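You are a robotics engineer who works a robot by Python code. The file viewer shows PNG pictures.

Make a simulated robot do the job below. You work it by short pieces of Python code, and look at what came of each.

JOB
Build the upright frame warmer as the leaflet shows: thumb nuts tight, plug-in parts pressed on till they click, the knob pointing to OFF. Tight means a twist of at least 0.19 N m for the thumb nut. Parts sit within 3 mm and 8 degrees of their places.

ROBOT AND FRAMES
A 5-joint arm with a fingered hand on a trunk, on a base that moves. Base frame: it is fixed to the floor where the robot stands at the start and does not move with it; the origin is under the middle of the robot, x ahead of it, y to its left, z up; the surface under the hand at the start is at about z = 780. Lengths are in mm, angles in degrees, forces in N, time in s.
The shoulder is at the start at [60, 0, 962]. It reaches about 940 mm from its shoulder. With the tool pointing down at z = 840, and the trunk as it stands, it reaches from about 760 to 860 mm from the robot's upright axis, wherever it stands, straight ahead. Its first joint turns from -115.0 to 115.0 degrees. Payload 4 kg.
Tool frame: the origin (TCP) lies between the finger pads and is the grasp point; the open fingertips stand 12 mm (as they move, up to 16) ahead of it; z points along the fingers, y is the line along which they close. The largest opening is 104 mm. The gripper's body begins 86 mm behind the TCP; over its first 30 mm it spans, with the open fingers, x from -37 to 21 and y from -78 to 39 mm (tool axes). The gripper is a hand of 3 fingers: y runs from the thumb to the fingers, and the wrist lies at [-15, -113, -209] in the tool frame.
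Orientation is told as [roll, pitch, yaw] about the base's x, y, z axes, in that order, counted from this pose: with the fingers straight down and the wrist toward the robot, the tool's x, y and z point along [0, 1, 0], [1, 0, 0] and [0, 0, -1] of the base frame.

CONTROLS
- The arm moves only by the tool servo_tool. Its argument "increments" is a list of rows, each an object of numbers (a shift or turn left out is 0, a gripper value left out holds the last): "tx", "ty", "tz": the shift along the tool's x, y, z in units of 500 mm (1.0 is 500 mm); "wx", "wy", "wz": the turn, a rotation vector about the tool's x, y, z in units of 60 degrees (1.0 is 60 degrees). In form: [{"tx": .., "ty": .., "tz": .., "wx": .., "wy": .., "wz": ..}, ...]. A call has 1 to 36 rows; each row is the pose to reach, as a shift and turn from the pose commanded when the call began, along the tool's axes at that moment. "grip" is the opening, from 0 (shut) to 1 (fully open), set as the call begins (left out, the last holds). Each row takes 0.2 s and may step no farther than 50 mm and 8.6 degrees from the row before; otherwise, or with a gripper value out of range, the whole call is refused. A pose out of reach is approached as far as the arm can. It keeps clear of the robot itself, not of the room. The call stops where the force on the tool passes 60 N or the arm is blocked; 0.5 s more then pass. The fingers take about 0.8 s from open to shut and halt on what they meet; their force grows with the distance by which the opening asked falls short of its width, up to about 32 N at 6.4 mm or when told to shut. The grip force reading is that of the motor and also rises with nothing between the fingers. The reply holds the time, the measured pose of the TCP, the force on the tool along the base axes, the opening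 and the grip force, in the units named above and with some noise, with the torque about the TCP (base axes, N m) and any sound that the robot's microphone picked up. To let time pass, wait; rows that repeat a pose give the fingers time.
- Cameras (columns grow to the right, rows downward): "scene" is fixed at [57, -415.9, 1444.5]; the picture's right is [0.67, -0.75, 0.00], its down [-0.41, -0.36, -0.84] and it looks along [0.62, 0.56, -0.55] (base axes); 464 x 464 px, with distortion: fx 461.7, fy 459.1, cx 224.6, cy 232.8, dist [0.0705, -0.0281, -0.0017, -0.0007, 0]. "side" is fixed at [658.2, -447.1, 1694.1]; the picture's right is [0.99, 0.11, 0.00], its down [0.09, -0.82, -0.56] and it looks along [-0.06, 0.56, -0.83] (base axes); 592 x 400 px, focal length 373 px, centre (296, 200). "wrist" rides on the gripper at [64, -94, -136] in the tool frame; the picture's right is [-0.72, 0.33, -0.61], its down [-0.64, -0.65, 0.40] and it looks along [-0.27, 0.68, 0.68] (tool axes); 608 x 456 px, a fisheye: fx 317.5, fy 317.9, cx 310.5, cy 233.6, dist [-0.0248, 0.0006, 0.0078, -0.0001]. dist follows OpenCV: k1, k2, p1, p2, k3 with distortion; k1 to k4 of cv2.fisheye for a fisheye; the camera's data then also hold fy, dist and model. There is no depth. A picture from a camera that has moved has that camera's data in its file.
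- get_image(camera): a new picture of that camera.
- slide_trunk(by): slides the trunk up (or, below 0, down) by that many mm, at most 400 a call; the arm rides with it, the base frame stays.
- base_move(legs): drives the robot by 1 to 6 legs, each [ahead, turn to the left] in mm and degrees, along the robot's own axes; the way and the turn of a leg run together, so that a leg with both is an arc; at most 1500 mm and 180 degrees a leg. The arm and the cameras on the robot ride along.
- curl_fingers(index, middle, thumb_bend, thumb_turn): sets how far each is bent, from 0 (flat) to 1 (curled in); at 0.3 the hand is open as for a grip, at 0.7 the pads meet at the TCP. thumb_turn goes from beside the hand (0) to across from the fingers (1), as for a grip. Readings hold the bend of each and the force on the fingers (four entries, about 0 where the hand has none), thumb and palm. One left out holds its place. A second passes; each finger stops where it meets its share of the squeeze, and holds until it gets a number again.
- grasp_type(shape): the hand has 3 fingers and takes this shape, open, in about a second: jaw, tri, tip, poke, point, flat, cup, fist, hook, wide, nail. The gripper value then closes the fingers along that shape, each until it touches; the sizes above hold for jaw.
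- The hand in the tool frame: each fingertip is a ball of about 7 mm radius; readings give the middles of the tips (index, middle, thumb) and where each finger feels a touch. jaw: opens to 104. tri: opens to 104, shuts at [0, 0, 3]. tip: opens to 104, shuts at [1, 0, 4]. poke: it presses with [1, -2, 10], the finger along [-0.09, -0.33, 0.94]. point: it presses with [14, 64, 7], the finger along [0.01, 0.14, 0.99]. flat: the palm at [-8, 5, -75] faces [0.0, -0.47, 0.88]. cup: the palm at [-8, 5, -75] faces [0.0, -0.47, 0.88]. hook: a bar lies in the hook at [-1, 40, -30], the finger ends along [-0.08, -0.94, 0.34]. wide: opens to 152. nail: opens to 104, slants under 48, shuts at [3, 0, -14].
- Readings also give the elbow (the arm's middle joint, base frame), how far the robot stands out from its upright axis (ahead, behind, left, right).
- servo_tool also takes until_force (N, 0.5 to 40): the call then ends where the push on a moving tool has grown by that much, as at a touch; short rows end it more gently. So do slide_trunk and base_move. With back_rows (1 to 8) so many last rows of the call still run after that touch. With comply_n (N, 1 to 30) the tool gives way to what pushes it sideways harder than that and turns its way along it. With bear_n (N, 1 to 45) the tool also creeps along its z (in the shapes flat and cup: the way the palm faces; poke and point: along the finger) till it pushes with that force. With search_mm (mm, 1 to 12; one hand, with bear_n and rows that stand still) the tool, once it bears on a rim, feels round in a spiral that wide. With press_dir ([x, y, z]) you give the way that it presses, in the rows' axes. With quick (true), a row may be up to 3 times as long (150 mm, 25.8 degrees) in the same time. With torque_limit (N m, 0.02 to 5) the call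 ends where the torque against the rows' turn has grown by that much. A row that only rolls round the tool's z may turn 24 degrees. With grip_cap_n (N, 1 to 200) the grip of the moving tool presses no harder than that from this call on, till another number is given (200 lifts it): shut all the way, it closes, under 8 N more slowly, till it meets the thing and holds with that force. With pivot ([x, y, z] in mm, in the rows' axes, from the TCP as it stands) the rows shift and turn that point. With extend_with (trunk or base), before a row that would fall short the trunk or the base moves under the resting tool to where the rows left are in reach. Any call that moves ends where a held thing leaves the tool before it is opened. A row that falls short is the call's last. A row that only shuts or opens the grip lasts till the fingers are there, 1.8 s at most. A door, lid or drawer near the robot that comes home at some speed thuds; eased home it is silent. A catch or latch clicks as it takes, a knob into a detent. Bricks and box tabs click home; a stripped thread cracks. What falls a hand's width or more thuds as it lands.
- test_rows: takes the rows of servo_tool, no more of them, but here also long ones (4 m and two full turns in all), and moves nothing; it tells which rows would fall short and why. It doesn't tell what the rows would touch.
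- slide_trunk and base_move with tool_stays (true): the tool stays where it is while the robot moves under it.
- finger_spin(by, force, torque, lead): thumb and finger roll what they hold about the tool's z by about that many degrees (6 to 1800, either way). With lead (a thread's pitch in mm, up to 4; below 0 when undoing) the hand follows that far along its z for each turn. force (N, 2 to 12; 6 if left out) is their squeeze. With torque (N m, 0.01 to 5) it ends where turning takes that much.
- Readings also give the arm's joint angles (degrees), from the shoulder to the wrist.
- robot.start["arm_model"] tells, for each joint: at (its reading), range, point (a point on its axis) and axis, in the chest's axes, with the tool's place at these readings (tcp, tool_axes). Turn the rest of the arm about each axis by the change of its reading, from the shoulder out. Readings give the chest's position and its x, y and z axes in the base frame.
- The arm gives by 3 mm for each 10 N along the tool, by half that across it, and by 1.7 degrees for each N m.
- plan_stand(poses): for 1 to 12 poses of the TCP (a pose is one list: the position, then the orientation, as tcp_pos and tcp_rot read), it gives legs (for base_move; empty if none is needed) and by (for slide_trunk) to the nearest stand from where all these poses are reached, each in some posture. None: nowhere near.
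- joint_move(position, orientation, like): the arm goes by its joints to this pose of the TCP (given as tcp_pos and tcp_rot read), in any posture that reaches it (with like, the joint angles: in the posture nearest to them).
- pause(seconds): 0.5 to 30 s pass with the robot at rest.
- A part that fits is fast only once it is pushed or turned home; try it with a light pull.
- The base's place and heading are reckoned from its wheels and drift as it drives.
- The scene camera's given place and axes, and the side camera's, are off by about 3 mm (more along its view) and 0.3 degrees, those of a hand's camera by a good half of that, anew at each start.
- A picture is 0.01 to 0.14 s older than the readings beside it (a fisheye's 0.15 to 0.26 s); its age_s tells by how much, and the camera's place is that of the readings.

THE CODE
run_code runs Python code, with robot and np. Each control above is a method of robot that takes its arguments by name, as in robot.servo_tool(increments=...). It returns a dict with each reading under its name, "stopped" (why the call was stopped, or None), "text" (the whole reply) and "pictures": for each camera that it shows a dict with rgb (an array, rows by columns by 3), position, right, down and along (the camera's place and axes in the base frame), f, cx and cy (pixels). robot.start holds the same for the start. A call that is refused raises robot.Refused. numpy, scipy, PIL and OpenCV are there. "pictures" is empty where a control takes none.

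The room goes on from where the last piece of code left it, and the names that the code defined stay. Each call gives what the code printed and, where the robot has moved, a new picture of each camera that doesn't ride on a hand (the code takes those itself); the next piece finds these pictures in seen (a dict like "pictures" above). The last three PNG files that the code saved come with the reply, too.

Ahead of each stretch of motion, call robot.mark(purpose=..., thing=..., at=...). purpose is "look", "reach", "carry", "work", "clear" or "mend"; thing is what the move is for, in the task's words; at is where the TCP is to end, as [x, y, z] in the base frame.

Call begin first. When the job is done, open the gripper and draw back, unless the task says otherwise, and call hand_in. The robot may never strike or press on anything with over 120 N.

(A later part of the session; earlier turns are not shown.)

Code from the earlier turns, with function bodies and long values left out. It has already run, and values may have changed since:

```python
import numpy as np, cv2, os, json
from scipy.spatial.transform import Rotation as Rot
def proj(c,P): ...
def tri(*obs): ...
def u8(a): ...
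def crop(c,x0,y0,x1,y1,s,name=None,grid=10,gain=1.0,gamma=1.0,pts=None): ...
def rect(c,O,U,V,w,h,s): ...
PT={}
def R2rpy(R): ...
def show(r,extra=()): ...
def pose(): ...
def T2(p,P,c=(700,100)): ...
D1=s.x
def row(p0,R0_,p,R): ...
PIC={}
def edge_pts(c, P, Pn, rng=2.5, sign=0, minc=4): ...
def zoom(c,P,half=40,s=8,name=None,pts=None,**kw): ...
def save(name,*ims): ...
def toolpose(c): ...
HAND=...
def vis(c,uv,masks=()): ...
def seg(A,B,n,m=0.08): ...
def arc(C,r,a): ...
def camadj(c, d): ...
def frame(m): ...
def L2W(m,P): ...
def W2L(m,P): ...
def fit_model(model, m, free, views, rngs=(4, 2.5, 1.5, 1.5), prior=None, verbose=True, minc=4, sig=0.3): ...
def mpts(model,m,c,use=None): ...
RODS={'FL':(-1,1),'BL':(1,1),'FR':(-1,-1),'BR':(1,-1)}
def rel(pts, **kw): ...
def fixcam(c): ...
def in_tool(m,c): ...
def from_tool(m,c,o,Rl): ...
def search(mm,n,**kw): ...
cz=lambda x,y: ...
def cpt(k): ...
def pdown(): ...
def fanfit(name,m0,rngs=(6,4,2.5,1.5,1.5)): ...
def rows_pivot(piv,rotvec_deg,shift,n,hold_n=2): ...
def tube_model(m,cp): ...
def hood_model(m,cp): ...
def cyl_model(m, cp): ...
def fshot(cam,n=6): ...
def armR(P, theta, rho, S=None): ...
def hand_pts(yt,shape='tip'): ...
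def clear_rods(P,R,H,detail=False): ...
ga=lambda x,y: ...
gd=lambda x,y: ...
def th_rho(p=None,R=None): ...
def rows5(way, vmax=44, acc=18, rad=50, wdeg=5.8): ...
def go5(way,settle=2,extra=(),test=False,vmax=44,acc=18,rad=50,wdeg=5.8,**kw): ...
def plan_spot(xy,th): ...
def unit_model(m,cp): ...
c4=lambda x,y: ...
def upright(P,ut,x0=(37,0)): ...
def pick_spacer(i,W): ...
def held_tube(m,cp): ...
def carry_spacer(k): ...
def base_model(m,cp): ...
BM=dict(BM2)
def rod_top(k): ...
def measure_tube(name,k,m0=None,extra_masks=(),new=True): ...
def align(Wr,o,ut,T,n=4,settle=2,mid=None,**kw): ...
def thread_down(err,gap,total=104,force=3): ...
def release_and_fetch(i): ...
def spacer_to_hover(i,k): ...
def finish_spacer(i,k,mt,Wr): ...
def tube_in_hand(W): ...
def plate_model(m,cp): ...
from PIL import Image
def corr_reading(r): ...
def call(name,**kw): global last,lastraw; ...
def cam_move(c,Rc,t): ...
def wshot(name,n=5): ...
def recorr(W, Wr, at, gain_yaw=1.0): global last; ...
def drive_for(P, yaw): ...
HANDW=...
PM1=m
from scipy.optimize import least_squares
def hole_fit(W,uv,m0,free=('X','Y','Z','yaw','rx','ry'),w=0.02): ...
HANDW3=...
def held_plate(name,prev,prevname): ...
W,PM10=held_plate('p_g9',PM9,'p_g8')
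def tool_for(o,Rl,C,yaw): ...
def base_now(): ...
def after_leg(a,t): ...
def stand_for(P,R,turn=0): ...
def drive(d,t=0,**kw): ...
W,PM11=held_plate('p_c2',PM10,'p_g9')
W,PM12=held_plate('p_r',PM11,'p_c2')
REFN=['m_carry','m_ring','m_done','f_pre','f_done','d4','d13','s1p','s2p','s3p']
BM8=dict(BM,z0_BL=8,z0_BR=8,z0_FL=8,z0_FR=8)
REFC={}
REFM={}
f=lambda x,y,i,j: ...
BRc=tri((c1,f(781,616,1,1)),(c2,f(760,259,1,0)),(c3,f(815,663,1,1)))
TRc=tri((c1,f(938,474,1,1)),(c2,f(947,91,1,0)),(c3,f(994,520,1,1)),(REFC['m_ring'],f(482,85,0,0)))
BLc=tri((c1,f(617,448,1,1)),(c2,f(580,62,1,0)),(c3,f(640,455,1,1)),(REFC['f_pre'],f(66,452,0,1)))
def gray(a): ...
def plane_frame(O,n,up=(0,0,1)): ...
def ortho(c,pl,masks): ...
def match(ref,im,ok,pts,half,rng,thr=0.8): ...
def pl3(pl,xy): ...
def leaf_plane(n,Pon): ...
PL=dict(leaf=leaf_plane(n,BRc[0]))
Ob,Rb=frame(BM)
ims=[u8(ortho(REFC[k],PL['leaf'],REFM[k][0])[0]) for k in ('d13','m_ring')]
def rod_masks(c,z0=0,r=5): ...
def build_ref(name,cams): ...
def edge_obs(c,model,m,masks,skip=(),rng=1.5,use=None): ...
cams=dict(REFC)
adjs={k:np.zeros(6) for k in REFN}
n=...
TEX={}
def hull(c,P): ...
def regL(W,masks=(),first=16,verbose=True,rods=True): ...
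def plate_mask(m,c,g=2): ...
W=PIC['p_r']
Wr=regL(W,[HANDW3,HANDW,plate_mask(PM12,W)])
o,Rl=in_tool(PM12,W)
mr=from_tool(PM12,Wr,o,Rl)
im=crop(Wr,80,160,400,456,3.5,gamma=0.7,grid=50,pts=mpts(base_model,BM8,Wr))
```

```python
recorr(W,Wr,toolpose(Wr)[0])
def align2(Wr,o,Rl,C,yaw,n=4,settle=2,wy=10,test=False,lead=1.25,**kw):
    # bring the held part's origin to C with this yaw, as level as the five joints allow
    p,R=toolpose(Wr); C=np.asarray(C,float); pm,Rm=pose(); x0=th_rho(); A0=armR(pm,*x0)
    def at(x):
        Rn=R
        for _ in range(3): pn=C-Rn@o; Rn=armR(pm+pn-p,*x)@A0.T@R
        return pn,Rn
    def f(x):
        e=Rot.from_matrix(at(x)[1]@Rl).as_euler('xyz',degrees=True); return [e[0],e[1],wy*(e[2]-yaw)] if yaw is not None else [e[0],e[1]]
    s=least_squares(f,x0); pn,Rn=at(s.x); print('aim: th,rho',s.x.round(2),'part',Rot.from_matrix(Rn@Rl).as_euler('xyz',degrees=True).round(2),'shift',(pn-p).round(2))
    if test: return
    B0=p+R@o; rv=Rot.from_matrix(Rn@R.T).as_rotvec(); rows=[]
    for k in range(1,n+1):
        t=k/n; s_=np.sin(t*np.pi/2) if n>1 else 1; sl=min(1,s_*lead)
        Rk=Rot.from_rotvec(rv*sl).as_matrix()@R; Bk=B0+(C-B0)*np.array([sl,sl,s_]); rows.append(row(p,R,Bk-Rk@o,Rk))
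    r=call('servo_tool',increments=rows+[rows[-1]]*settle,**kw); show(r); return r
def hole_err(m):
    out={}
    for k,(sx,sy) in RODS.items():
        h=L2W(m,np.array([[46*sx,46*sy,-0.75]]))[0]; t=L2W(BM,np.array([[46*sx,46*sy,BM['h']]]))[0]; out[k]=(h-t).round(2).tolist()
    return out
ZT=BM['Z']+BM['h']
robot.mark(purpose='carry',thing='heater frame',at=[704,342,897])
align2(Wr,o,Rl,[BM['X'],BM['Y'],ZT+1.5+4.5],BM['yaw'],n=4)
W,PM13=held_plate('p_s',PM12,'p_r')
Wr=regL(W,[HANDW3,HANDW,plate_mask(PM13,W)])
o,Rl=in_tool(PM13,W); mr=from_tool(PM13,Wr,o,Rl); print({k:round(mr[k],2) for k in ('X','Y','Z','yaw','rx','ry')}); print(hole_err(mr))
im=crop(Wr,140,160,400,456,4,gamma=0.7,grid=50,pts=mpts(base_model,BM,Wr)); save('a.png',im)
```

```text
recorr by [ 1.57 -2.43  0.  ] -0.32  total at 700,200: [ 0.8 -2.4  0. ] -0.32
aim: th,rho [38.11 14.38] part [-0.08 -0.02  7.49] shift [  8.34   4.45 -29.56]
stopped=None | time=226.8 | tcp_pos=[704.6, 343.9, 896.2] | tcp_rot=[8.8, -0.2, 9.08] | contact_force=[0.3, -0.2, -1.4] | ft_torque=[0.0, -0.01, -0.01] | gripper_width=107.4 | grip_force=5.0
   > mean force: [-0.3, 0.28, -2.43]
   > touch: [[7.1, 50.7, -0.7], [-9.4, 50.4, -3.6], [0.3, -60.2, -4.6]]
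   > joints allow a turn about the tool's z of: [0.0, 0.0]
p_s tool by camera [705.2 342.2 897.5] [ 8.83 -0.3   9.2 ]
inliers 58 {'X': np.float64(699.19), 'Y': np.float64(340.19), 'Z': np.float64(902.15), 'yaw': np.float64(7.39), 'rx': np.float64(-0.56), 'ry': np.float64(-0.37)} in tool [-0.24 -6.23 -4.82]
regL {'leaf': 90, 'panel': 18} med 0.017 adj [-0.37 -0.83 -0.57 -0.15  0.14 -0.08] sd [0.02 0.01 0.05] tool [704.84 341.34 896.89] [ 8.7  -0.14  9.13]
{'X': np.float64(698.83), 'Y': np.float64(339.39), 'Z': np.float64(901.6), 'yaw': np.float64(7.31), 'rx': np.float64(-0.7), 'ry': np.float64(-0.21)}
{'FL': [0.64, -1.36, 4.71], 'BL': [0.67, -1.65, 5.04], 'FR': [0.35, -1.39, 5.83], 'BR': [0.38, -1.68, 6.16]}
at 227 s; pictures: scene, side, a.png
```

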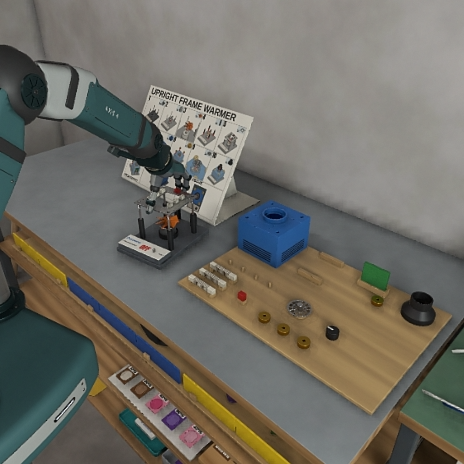

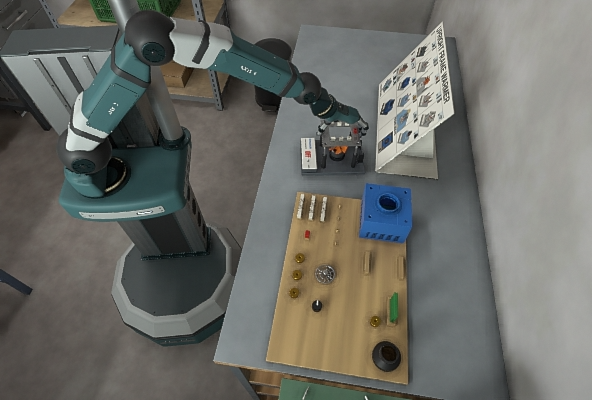

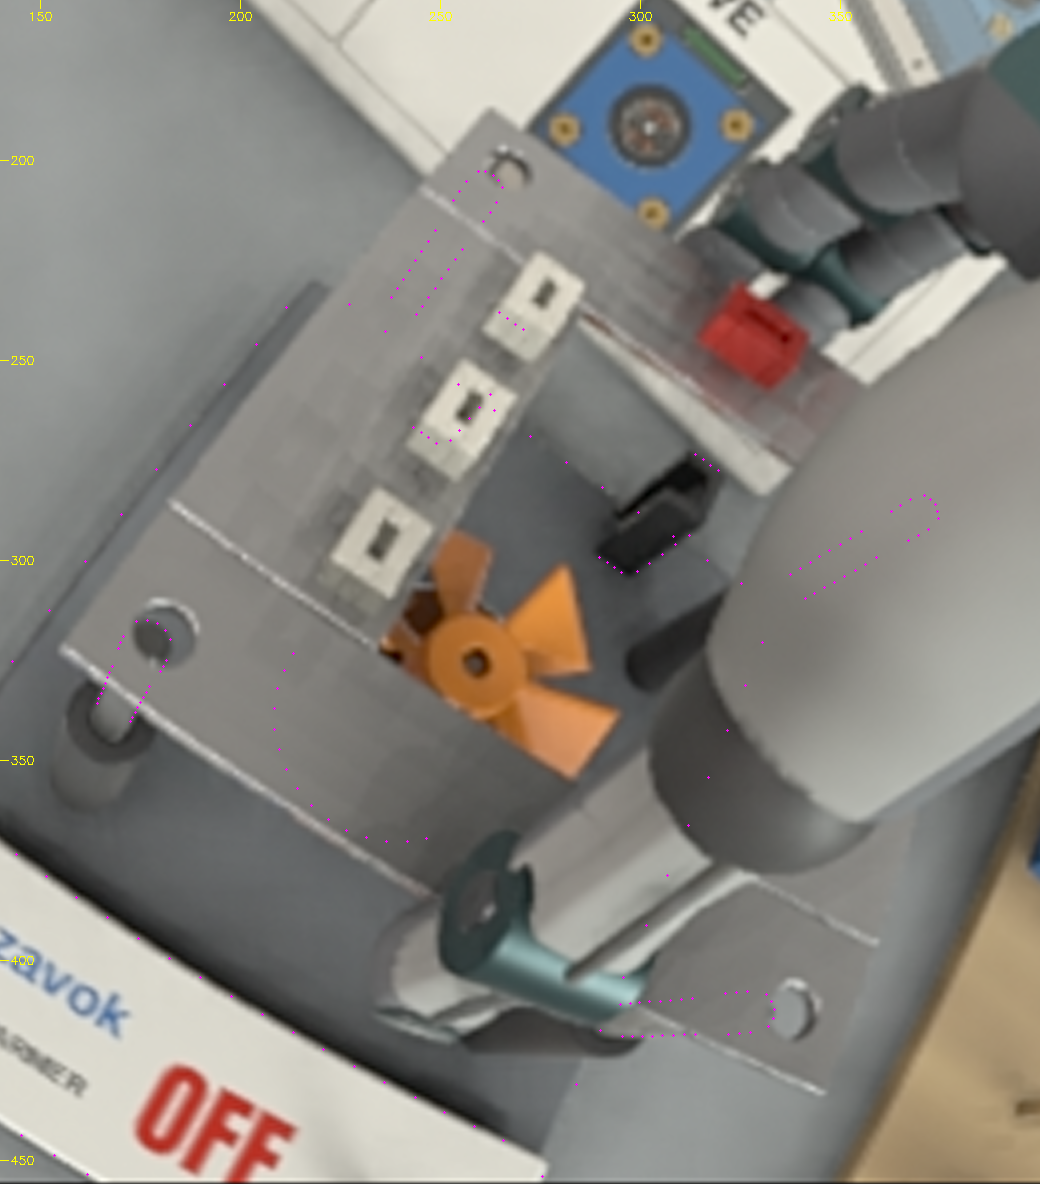

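```python
align2(Wr,o,Rl,[BM['X']-0.1,BM['Y'],ZT+1.5+2.0],BM['yaw'],n=2)
W,PM14=held_plate('p_t',PM13,'p_s')
Wr=regL(W,[HANDW3,HANDW,plate_mask(PM14,W)])
o,Rl=in_tool(PM14,W); mr=from_tool(PM14,Wr,o,Rl); print({k:round(mr[k],2) for k in ('X','Y','Z','yaw','rx','ry')}); print(hole_err(mr))
def rod_tops(): return np.vstack([L2W(BM,arc([46*sx,46*sy,BM['h']],3,np.arange(0,360,30))[0]) for sx,sy in RODS.values()])
def hole_pts(m): return np.vstack([L2W(m,arc([46*sx,46*sy,0],3.6,np.arange(0,360,30))[0]) for sx,sy in RODS.values()])
save('a.png',*[zoom(Wr,L2W(mr,np.array([[46*RODS[k][0],46*RODS[k][1],0.]]))[0],16,14,pts=rod_tops(),gamma=0.8,grid=0) for k in ('FL','BL','FR')])
```

```text
aim: th,rho [38.04 14.31] part [-0.73 -0.17  7.49] shift [-0.62  1.53 -2.69]
stopped=None | time=227.7 | tcp_pos=[704.1, 344.7, 893.1] | tcp_rot=[8.8, -0.2, 9.18] | contact_force=[-0.3, 0.3, -1.7] | ft_torque=[-0.04, -0.01, -0.02] | gripper_width=107.4 | grip_force=5.0
   > mean force: [0.01, 0.16, -1.68]
   > touch: [[7.0, 50.8, -0.9], [-9.5, 49.8, -2.6], [-0.1, -60.3, -4.7]]
   > joints allow a turn about the tool's z of: [0.0, 0.0]
p_t tool by camera [703.5 345.5 895.1] [ 8.89 -0.2   9.13]
inliers 56 {'X': np.float64(697.46), 'Y': np.float64(343.59), 'Z': np.float64(899.75), 'yaw': np.float64(7.42), 'rx': np.float64(-0.48), 'ry': np.float64(-0.22)} in tool [-0.23 -6.28 -4.81]
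regL {'leaf': 89, 'panel': 18} med 0.018 adj [ 1.05 -2.75 -0.7  -0.16  0.08  0.06] sd [0.02 0.01 0.05] tool [704.57 342.8  894.35] [ 8.74 -0.09  9.18]
{'X': np.float64(698.51), 'Y': np.float64(340.85), 'Z': np.float64(899.06), 'yaw': np.float64(7.48), 'rx': np.float64(-0.63), 'ry': np.float64(-0.11)}
{'FL': [0.2, -0.05, 2.29], 'BL': [0.21, -0.07, 2.48], 'FR': [0.18, -0.05, 3.31], 'BR': [0.18, -0.07, 3.49]}
at 228 s; pictures: scene, side, a.png
```

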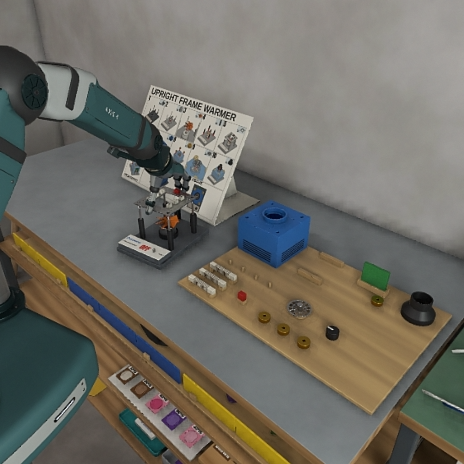

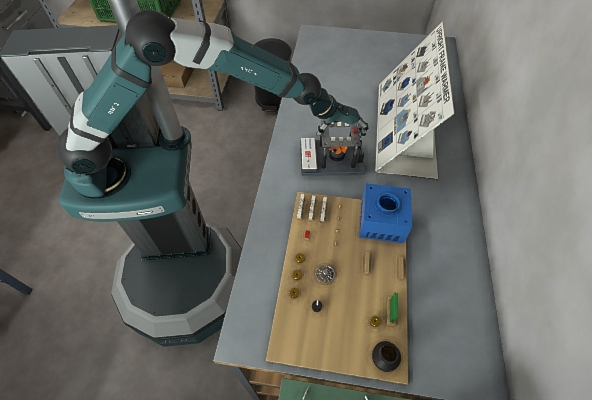

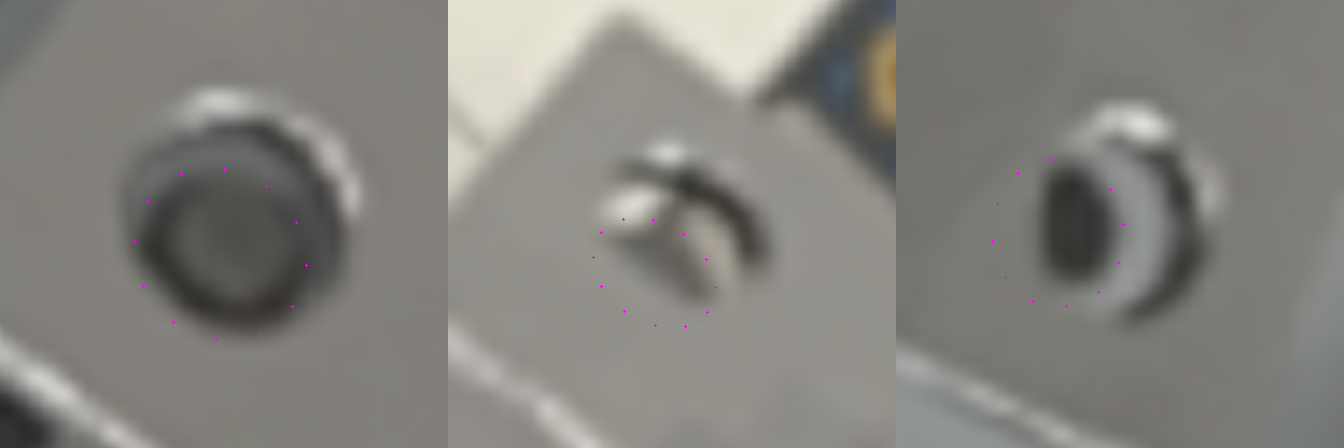

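```python
robot.mark(purpose='carry',thing='heater frame',at=[704,343,848])
zs=[1.5,3,4.5,6,8,11,15,20,25,30,35,39,42,44,45.5,47,48]
z0=pose()[0][2]
rel([[-0.25,0,-z] for z in zs],until_force=2.5,extra=['finger forces']); print('down',z0-pose()[0][2])
W,PM15=held_plate('p_u',PM14,'p_t')
Wr=regL(W,[HANDW3,HANDW,plate_mask(PM15,W)])
o,Rl=in_tool(PM15,W); mr=from_tool(PM15,Wr,o,Rl); print({k:round(mr[k],2) for k in ('X','Y','Z','yaw','rx','ry')}); print(hole_err(mr))
save('a.png',crop(Wr,120,140,420,456,3.5,gamma=0.7,grid=50))
```

```text
stopped=stopped in row 17: the force on the tool changed by as much as was asked; the commanded pose now lies on the row's line, as far along as the tool got | time=231.8 | tcp_pos=[704.7, 345.9, 849.8] | tcp_rot=[8.9, -0.1, 9.18] | contact_force=[-0.3, -0.9, -0.8] | ft_torque=[0.01, 0.05, 0.01] | gripper_width=107.5 | grip_force=5.5 | finger forces=[2.8, 2.8, 0.0, 0.1, 5.2, 0.0]
   > touch: [[6.2, 49.4, -2.0], [-9.6, 49.9, -2.9], [-0.9, -60.0, -4.5]]
   > joints allow a turn about the tool's z of: [0.0, 0.0]
   > stopped in row 17: the force on the tool changed by as much as was asked; the commanded pose now lies on the row's line, as far along as the tool got
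down 43.30000000000007
p_u tool by camera [704.1 344.5 849. ] [ 8.88 -0.09  9.21]
inliers 55 {'X': np.float64(698.05), 'Y': np.float64(342.51), 'Z': np.float64(854.19), 'yaw': np.float64(7.44), 'rx': np.float64(-0.03), 'ry': np.float64(-0.48)} in tool [-0.19 -6.28 -5.31]
regL {'leaf': 65, 'panel': 16} med 0.024 adj [ 0.39 -1.2  -0.01 -0.12  0.06 -0.02] sd [0.01 0.01 0.05] tool [704.48 343.32 848.97] [ 8.76 -0.01  9.19]
{'X': np.float64(698.44), 'Y': np.float64(341.33), 'Z': np.float64(854.2), 'yaw': np.float64(7.42), 'rx': np.float64(-0.14), 'ry': np.float64(-0.41)}
{'FL': [0.17, 0.48, -42.41], 'BL': [0.18, 0.38, -41.76], 'FR': [0.07, 0.47, -42.18], 'BR': [0.08, 0.37, -41.53]}
at 232 s; pictures: scene, side, a.png
```

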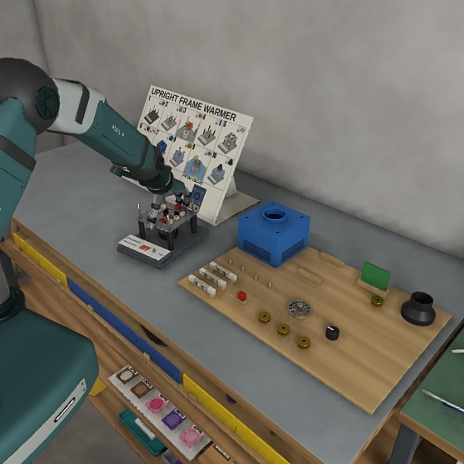

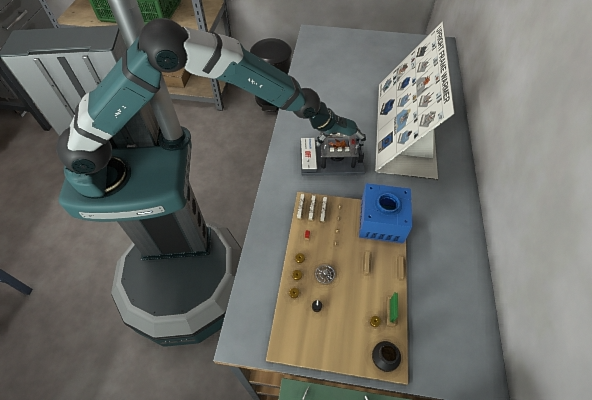

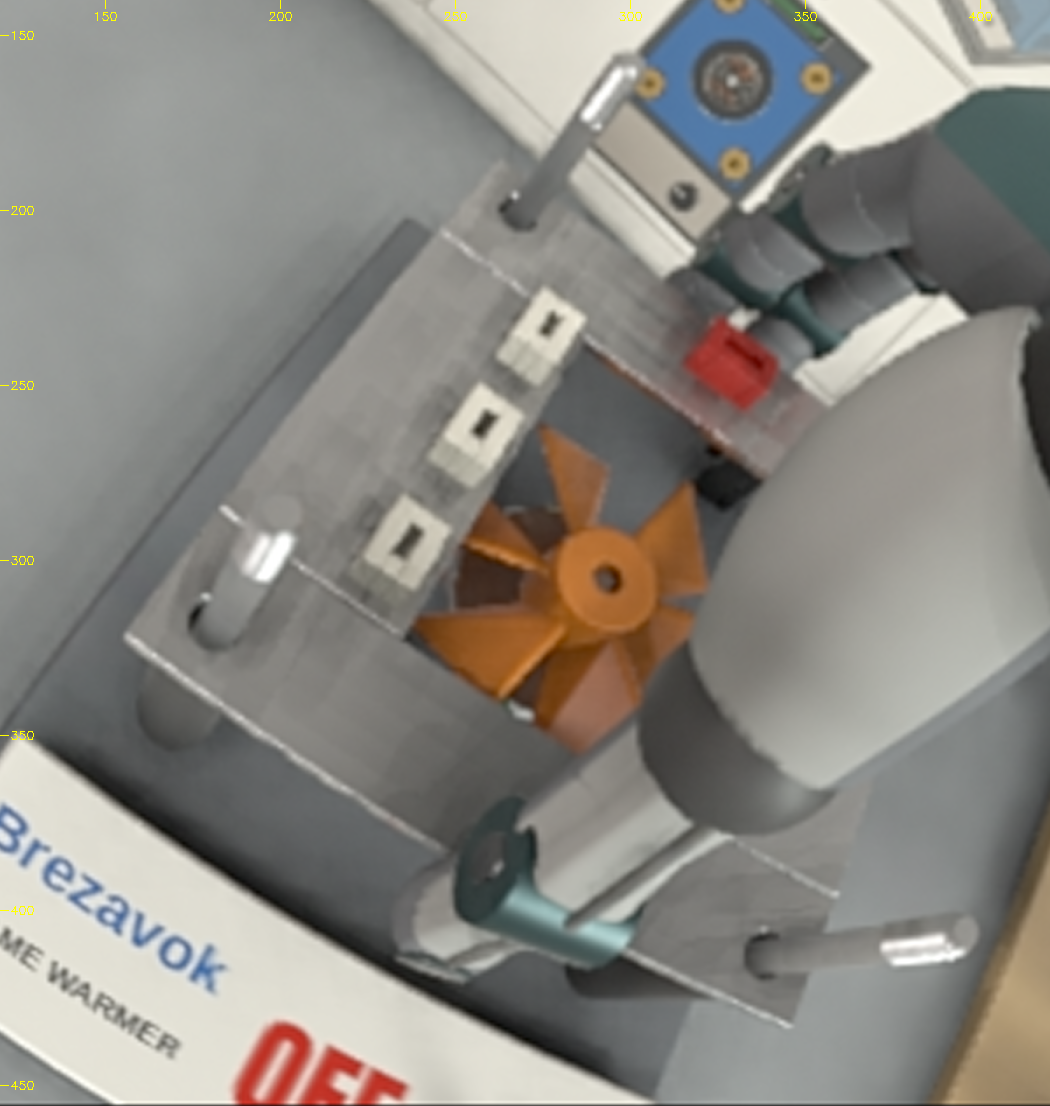

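```python
PMS=mr; PIC['p_u_r']=Wr
def st1(k): 
    q=np.asarray(T2(D1,PT[k]),float); return q+[-2,1.5,2] if len(q)==3 else q
E1=(st1('e1L')+st1('e1R'))/2; E3=(st1('e3L')+st1('e3R'))/2; FU=st1('fuse'); print(E1,E3,FU)
for k in PIC:
    c=PIC[k]; out=[]
    for P in (E1,E3,FU):
        uv=proj(c,P); ok=vis(c,uv[None],[HAND])[0]; v=P-c['position']
        out.append(f"{uv.round(0)} d{np.linalg.norm(v):.0f} el{np.degrees(np.arcsin(-v[2]/np.linalg.norm(v))):.0f}" if ok else '-')
    if any(o!='-' for o in out): print(k,out)
```

```text
[604.53830923 131.22288913 807.07122325] [670.21290993 127.54457849 806.91229004] [631.29222854  40.9542686  811.51978626]
m_carry ['-', '[309. 425.] d355 el52', '-']
f_pre ['-', '[422. 437.] d352 el38', '-']
f_touch ['-', '[434. 438.] d342 el36', '-']
f_touch2 ['-', '[434. 440.] d342 el36', '-']
f_s ['-', '[439. 441.] d345 el36', '-']
f_m1 ['-', '[436. 441.] d343 el36', '-']
f_m2 ['-', '[434. 434.] d343 el37', '-']
f_m3 ['-', '[435. 435.] d340 el37', '-']
d2 ['-', '[431. 420.] d369 el41', '-']
d3 ['-', '[466. 427.] d343 el35', '-']
d4 ['[371. 443.] d426 el48', '[393. 398.] d420 el49', '[428. 434.] d482 el40']
d5 ['-', '-', '[153. 395.] d250 el26']
d6 ['-', '-', '[133. 381.] d245 el22']
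d7 ['[ 30. 181.] d254 el56', '[ 59. 116.] d291 el47', '[144. 170.] d259 el53']
d8 ['[ 22. 119.] d198 el46', '[67. 52.] d243 el36', '[172. 113.] d205 el43']
d9 ['[ 22. 119.] d198 el46', '[67. 52.] d243 el36', '[172. 113.] d205 el42']
s0h ['-', '[261. 379.] d224 el61', '-']
s0g ['-', '[275. 384.] d203 el58', '-']
s1h ['-', '[209. 361.] d211 el69', '[310. 440.] d245 el52']
s2h ['[125. 441.] d202 el78', '[152. 341.] d203 el77', '[268. 429.] d225 el59']
s2p ['-', '[369. 450.] d434 el42', '-']
s3h ['[ 72. 426.] d202 el80', '[ 98. 322.] d202 el81', '[222. 417.] d211 el67']
s3p ['-', '[326. 402.] d381 el50', '-']
s3q ['-', '[328. 413.] d372 el47', '-']
p_c2 ['-', '[188. 389.] d270 el79', '-']
at 232 s; pictures: none, as the robot has not moved
```

```python
save('a.png',crop(PIC['d8'],0,10,220,200,6,gamma=0.9))
save('b.png',zoom(PIC['d6'],FU,30,14),zoom(PIC['d8'],FU,30,14))
cs=fshot('scene',12)
save('c.png',zoom(cs,(E1+E3)/2+[0,-20,0],38,13),crop(PIC['s2h'],80,290,230,456,6))
```

```text
at 232 s; pictures: a.png, b.png, c.png
```

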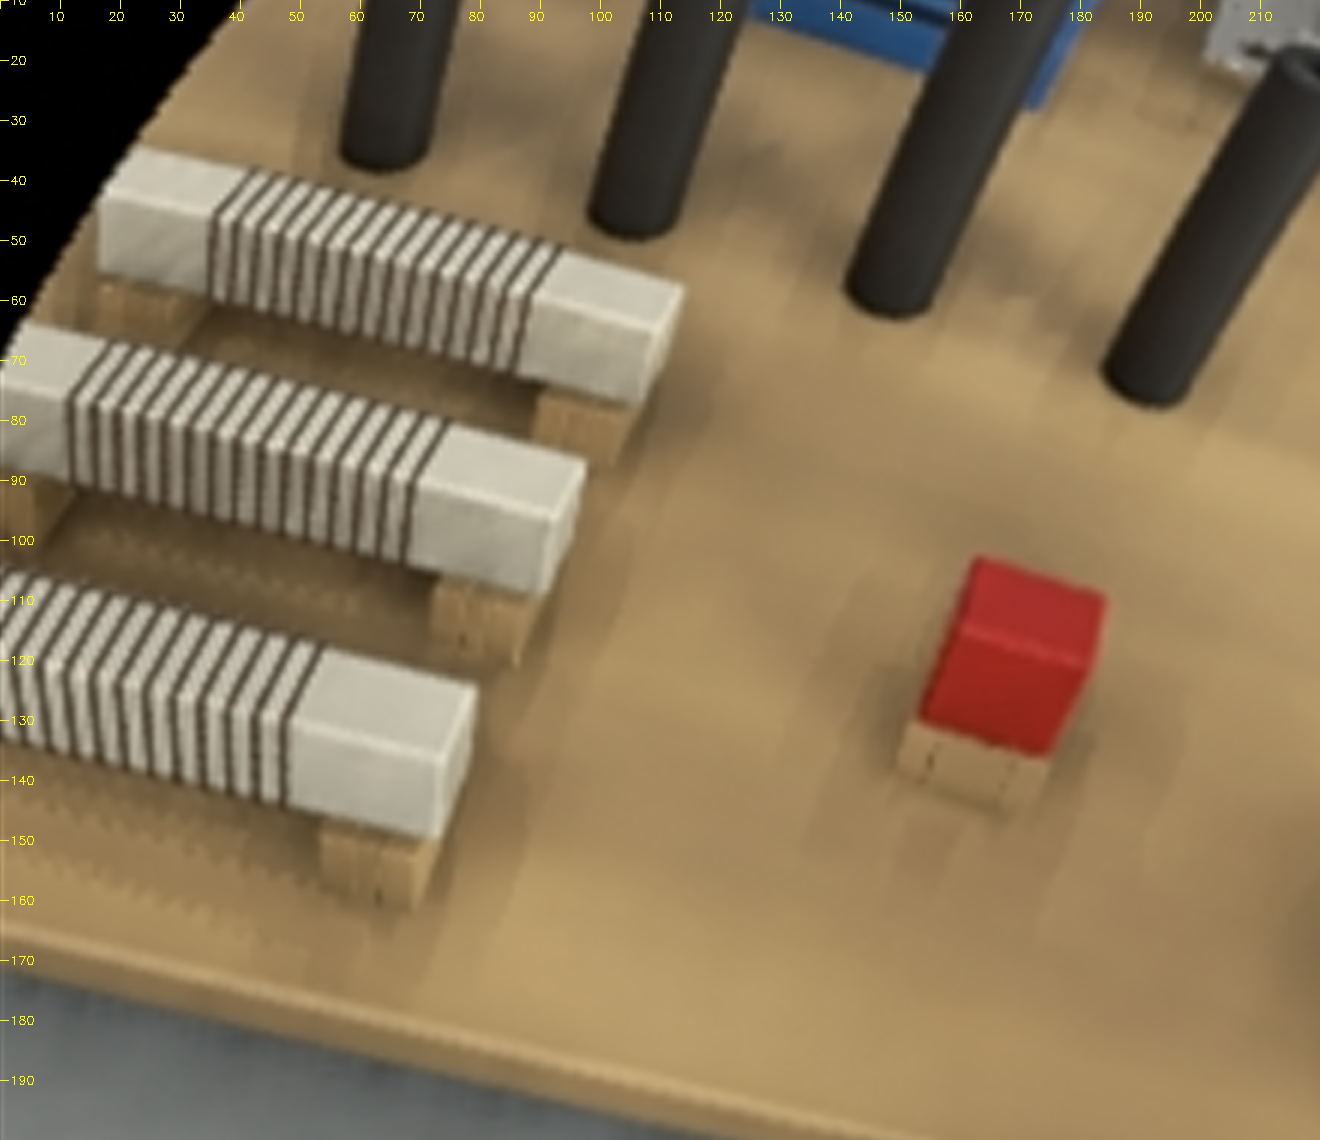

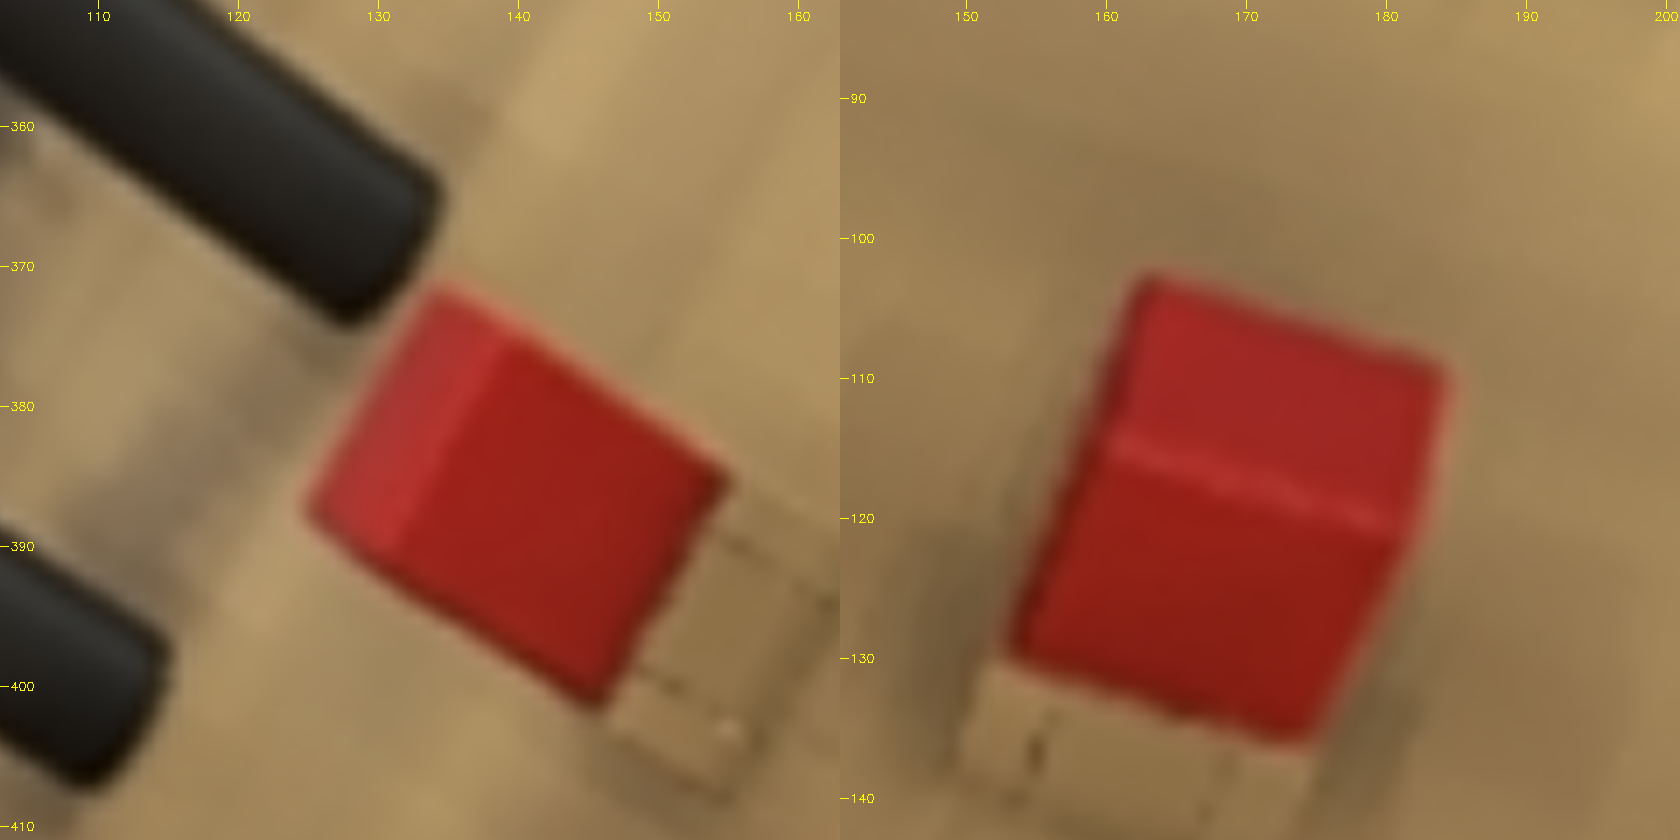

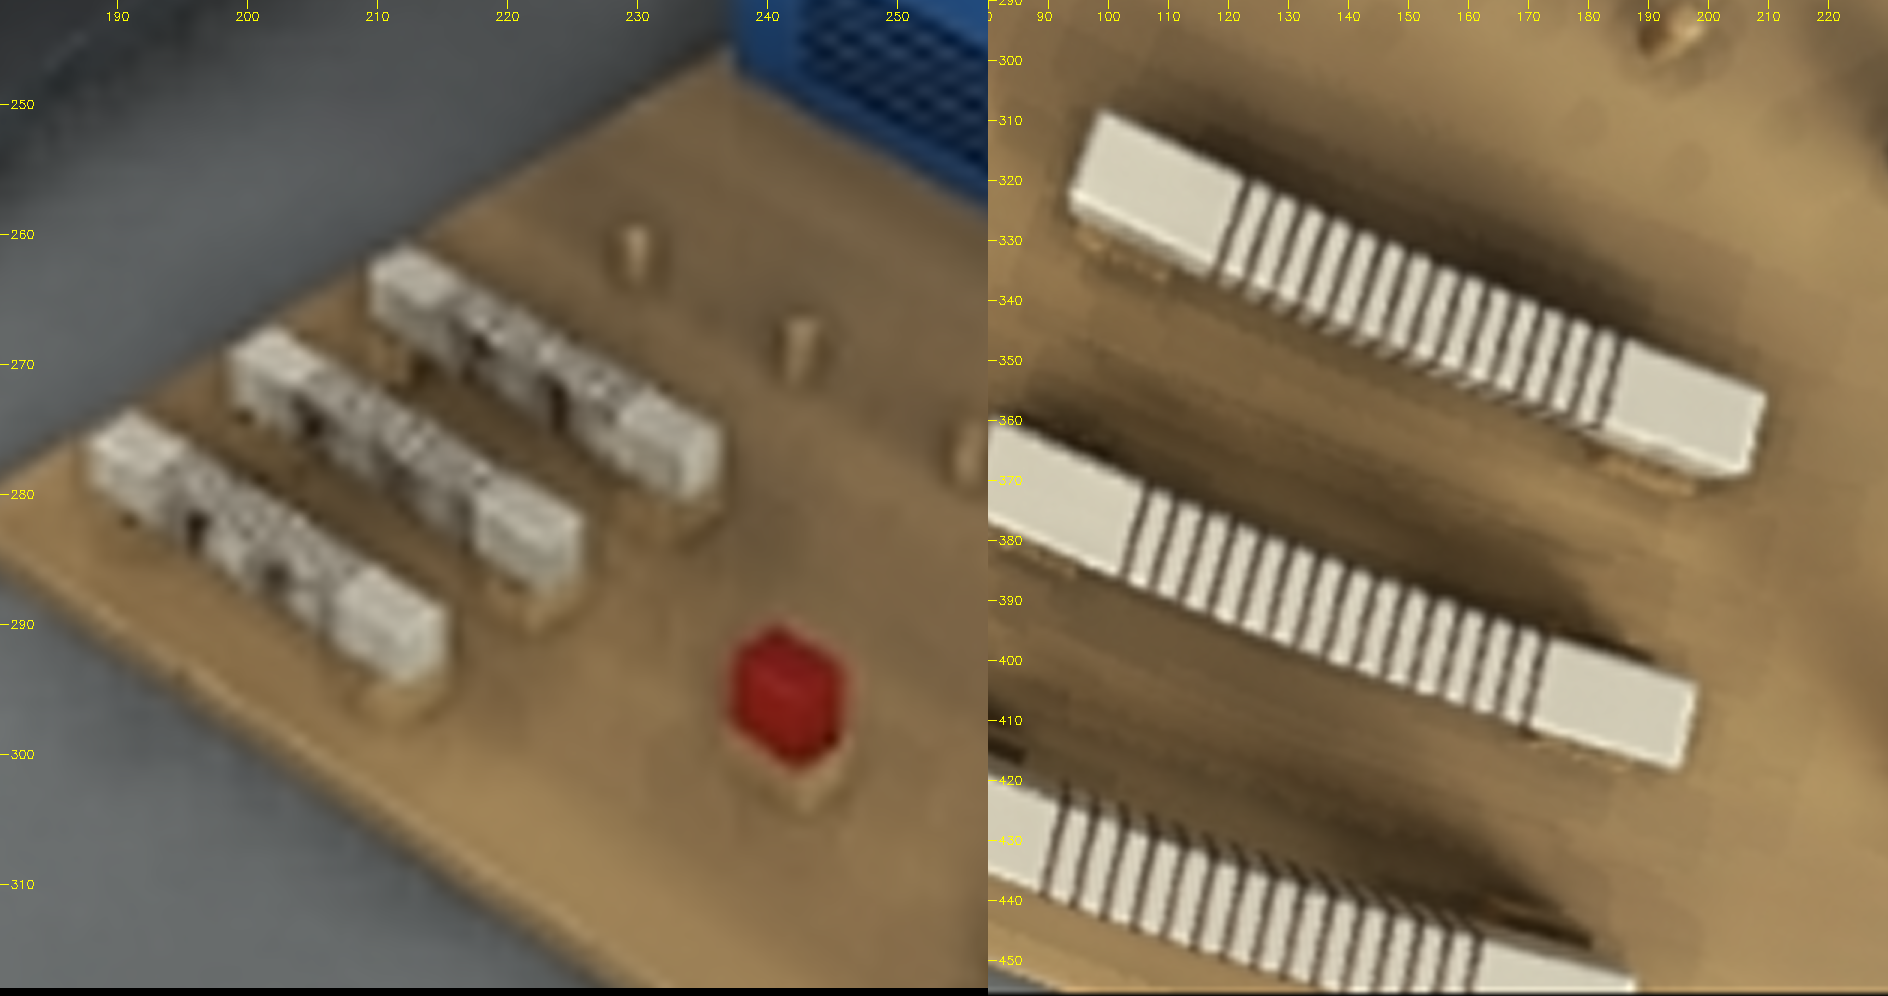

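```python
def box_edges(E,nm,cp,cx,cy,a,b,z1,z0,nx=4,ny=4,inner=True,spans=None):
    c=[(cx-a,cy+b),(cx+a,cy+b),(cx+a,cy-b),(cx-a,cy-b)]; nms=['L','B','R','F']; nrm=[(0,1),(1,0),(0,-1),(-1,0)]
    vb=[np.dot(np.array(cp[:2])-np.array(c[i]),nrm[i])>0 for i in range(4)]
    for i in range(4):
        A_,B_=np.array(c[i]),np.array(c[(i+1)%4]); n=nx if i%2==0 else ny
        sp=[(0,1)] if (spans is None or i%2==0) else spans
        for j,(s0,s1) in enumerate(sp):
            a_,b_=A_+(B_-A_)*s0,A_+(B_-A_)*s1
            if inner or not vb[i]: E[f'{nm}top{nms[i]}{j}']=seg((*a_,z1),(*b_,z1),n,0.15)
            if vb[i]: E[f'{nm}bot{nms[i]}{j}']=seg((*a_,z0),(*b_,z0),n,0.15)
        if vb[i]!=vb[i-1]: E[f'{nm}vert{i}']=seg((*c[i],z0),(*c[i],z1),4,0.15)
def elem_model(m,cp):
    E={}; box_edges(E,'',cp,0,0,m['a'],m['b'],0,-m['h'],4,7,inner=False,spans=[(0,0.2),(0.8,1)]); return E
def fuse_model(m,cp):
    E={}; box_edges(E,'',cp,0,0,m['a'],m['b'],0,-m['h'],5,6,inner=False); return E
c8,c6=PIC['d8'],PIC['d6']
print(tri((c8,(163,102.7)),(c6,(125,387.5))),tri((c8,(184.3,109.2)),(c6,(134.5,371.3))),tri((c8,(174.4,136.2)),(c6,(155,385.3))),tri((c8,(153,130)),(c6,(145.5,401.7))))
print(tri((c8,(113.7,57.7)),(PIC['s2h'],(209.5,355.5))),tri((c8,(97.5,87)),(PIC['s2h'],(198,404))),tri((c8,(24,34.5)),(PIC['s2h'],(99,308.3))))
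```

```text
(array([637.71714825,  48.50816264, 812.18486111]), [array([-0.3, -0. ]), array([ 0.1, -0.2])]) (array([637.73710364,  33.45466523, 811.90019147]), [array([-0.2, -0. ]), array([ 0. , -0.1])]) (array([626.397709  ,  34.08772794, 797.05729699]), [array([-0.7, -0. ]), array([ 0.1, -0.6])]) (array([626.64062901,  49.21671179, 797.42482769]), [array([-0.6, -0. ]), array([ 0.1, -0.5])])
(array([671.86038094,  91.16502187, 810.86085929]), [array([ 1.3, -0.4]), array([-1.4,  0.2])]) (array([639.08674491,  92.60956999, 810.52013926]), [array([ 1.2, -0.4]), array([-1.3,  0.2])]) (array([675.54095248, 165.6924671 , 810.42704172]), [array([ 0.6, -0.2]), array([-0.7,  0.1])])
at 232 s; pictures: none, as the robot has not moved
```

```python
FUM=dict(X=632.1,Y=41.2,Z=812,yaw=-2.6,a=5.2,b=7.5,h=15)
V_=[dict(cam=PIC['d8'],masks=[]),dict(cam=PIC['d6'],masks=[],st=1.5,sr=.2),dict(cam=PIC['d7'],masks=[],st=1.5,sr=.2),dict(cam=PIC['s2h'],masks=[HAND],st=1.5,sr=.2),dict(cam=PIC['s3h'],masks=[HAND],st=1.5,sr=.2)]
FUM,cc=fit_model(fuse_model,FUM,['X','Y','Z','yaw','a','b','h'],V_,rngs=(5,3,2,1.5))
save('a.png',*[zoom(c,[FUM['X'],FUM['Y'],FUM['Z']-7],24,8,pts=mpts(fuse_model,FUM,c),grid=0) for c in cc])
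EM={}
for nm,x,y in (('e3',668.7,128.6),('e2',635.8,130.1),('e1',603,131.6)):
    m=dict(X=x,Y=y,Z=810.3,yaw=-2.6,a=5,b=37.5,h=12.5)
    V2=[dict(cam=cc[0],masks=[]),dict(cam=cc[2],masks=[]),dict(cam=cc[3],masks=[HAND]),dict(cam=cc[4],masks=[HAND])]
    EM[nm],c2=fit_model(elem_model,m,['X','Y','Z','yaw','a','b','h'],V2,rngs=(4,3,2,1.5))
save('b.png',*[zoom(c,[EM['e2']['X'],EM['e2']['Y'],805],90,3.2,pts=np.vstack([mpts(elem_model,EM[k],c) for k in EM]),grid=0) for c in (cc[0],cc[2],cc[3])])
```

```text
{'X': '630.17±0.94', 'Y': '41.48±0.21', 'Z': '813.89±0.89', 'yaw': '-2.53±0.75', 'a': '5.66±0.09', 'b': '7.60±0.08', 'h': '15.04±0.26'}
  view n 30 med 0.16 adj [0. 0. 0. 0. 0. 0.]
  view n 29 med 0.11 adj [ 0.95 -0.35  0.48  0.01 -0.01 -0.03]
  view n 30 med 0.1 adj [-0.66  0.43  0.14  0.02  0.02  0.04]
  view n 30 med 0.1 adj [-0.45  0.91 -0.66  0.02 -0.02 -0.03]
  view n 30 med 0.22 adj [ 0.76  0.39 -0.72 -0.01 -0.03 -0.02]
{'X': '669.79±0.08', 'Y': '129.26±0.11', 'Z': '810.17±0.20', 'yaw': '-2.59±0.11', 'a': '3.97±0.08', 'b': '37.64±0.11', 'h': '12.24±0.28'}
  view n 31 med 0.15 adj [0. 0. 0. 0. 0. 0.]
  view n 44 med 0.43 adj [0. 0. 0. 0. 0. 0.]
  view n 40 med 0.23 adj [0. 0. 0. 0. 0. 0.]
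  view n 40 med 0.22 adj [0. 0. 0. 0. 0. 0.]
{'X': '636.09±0.06', 'Y': '130.67±0.11', 'Z': '810.00±0.19', 'yaw': '-2.57±0.10', 'a': '4.89±0.06', 'b': '37.61±0.11', 'h': '10.81±0.29'}
  view n 25 med 0.2 adj [0. 0. 0. 0. 0. 0.]
  view n 38 med 0.24 adj [0. 0. 0. 0. 0. 0.]
  view n 36 med 0.15 adj [0. 0. 0. 0. 0. 0.]
  view n 36 med 0.09 adj [0. 0. 0. 0. 0. 0.]
{'X': '602.54±0.08', 'Y': '132.07±0.13', 'Z': '812.19±0.25', 'yaw': '-2.63±0.19', 'a': '3.66±0.13', 'b': '37.51±0.13', 'h': '13.72±0.47'}
  view n 22 med 0.08 adj [0. 0. 0. 0. 0. 0.]
  view n 22 med 0.36 adj [0. 0. 0. 0. 0. 0.]
  view n 29 med 0.11 adj [0. 0. 0. 0. 0. 0.]
  view n 21 med 0.6 adj [0. 0. 0. 0. 0. 0.]
at 232 s; pictures: a.png, b.png
```

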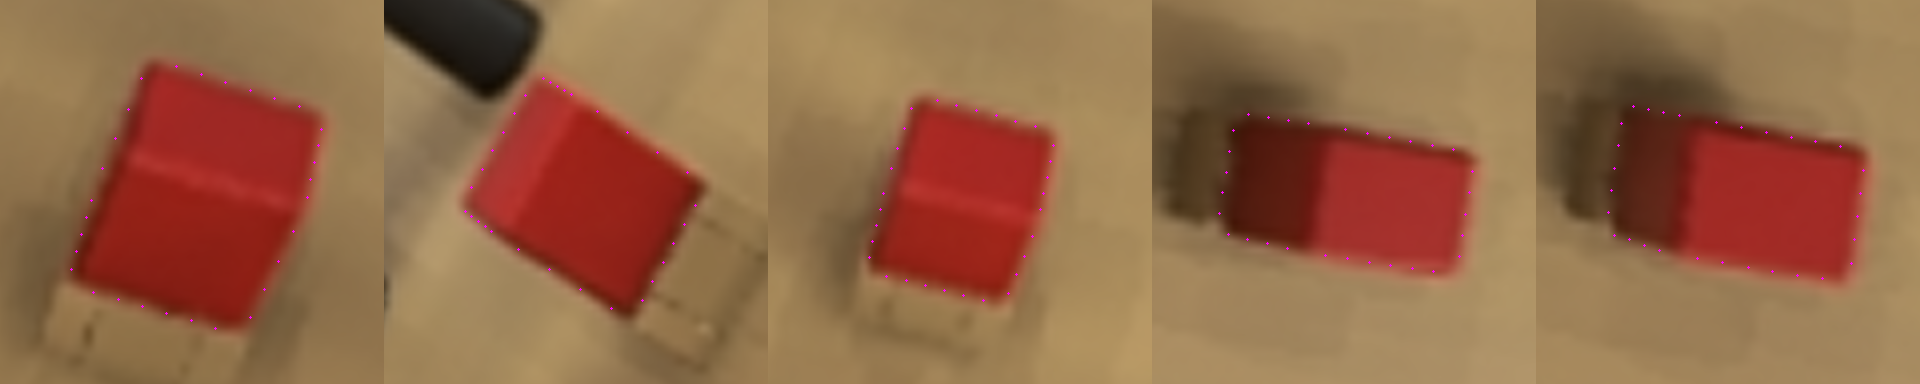

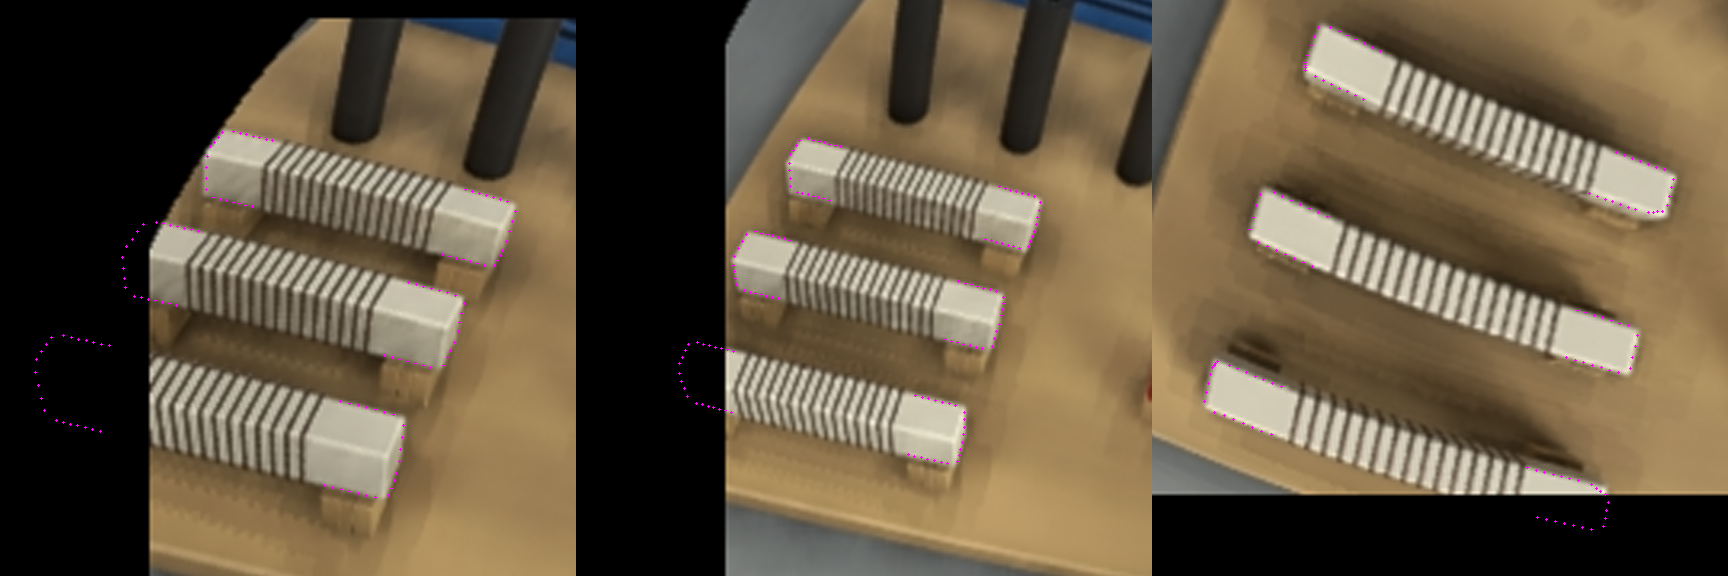

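```python
def plate_rect(c,m,z,x0,x1,y0,y1,s=10):
    O,Rz=frame(m); return u8(rect(c,O+Rz@[x1,y1,z],-Rz[:,1],-Rz[:,0],y1-y0,x1-x0,s))
W=PIC['p_u_r']
a=[plate_rect(W,PMS,z,-35,55,-12,45,9) for z in (8,9)]
b=plate_rect(PIC['p_h'],PM1,8.5,-35,55,-45,45,9)
save('a.png',*a,b)
save('b.png',crop(W,215,215,350,320,11,gamma=1.0))
```

```text
at 232 s; pictures: a.png, b.png
```

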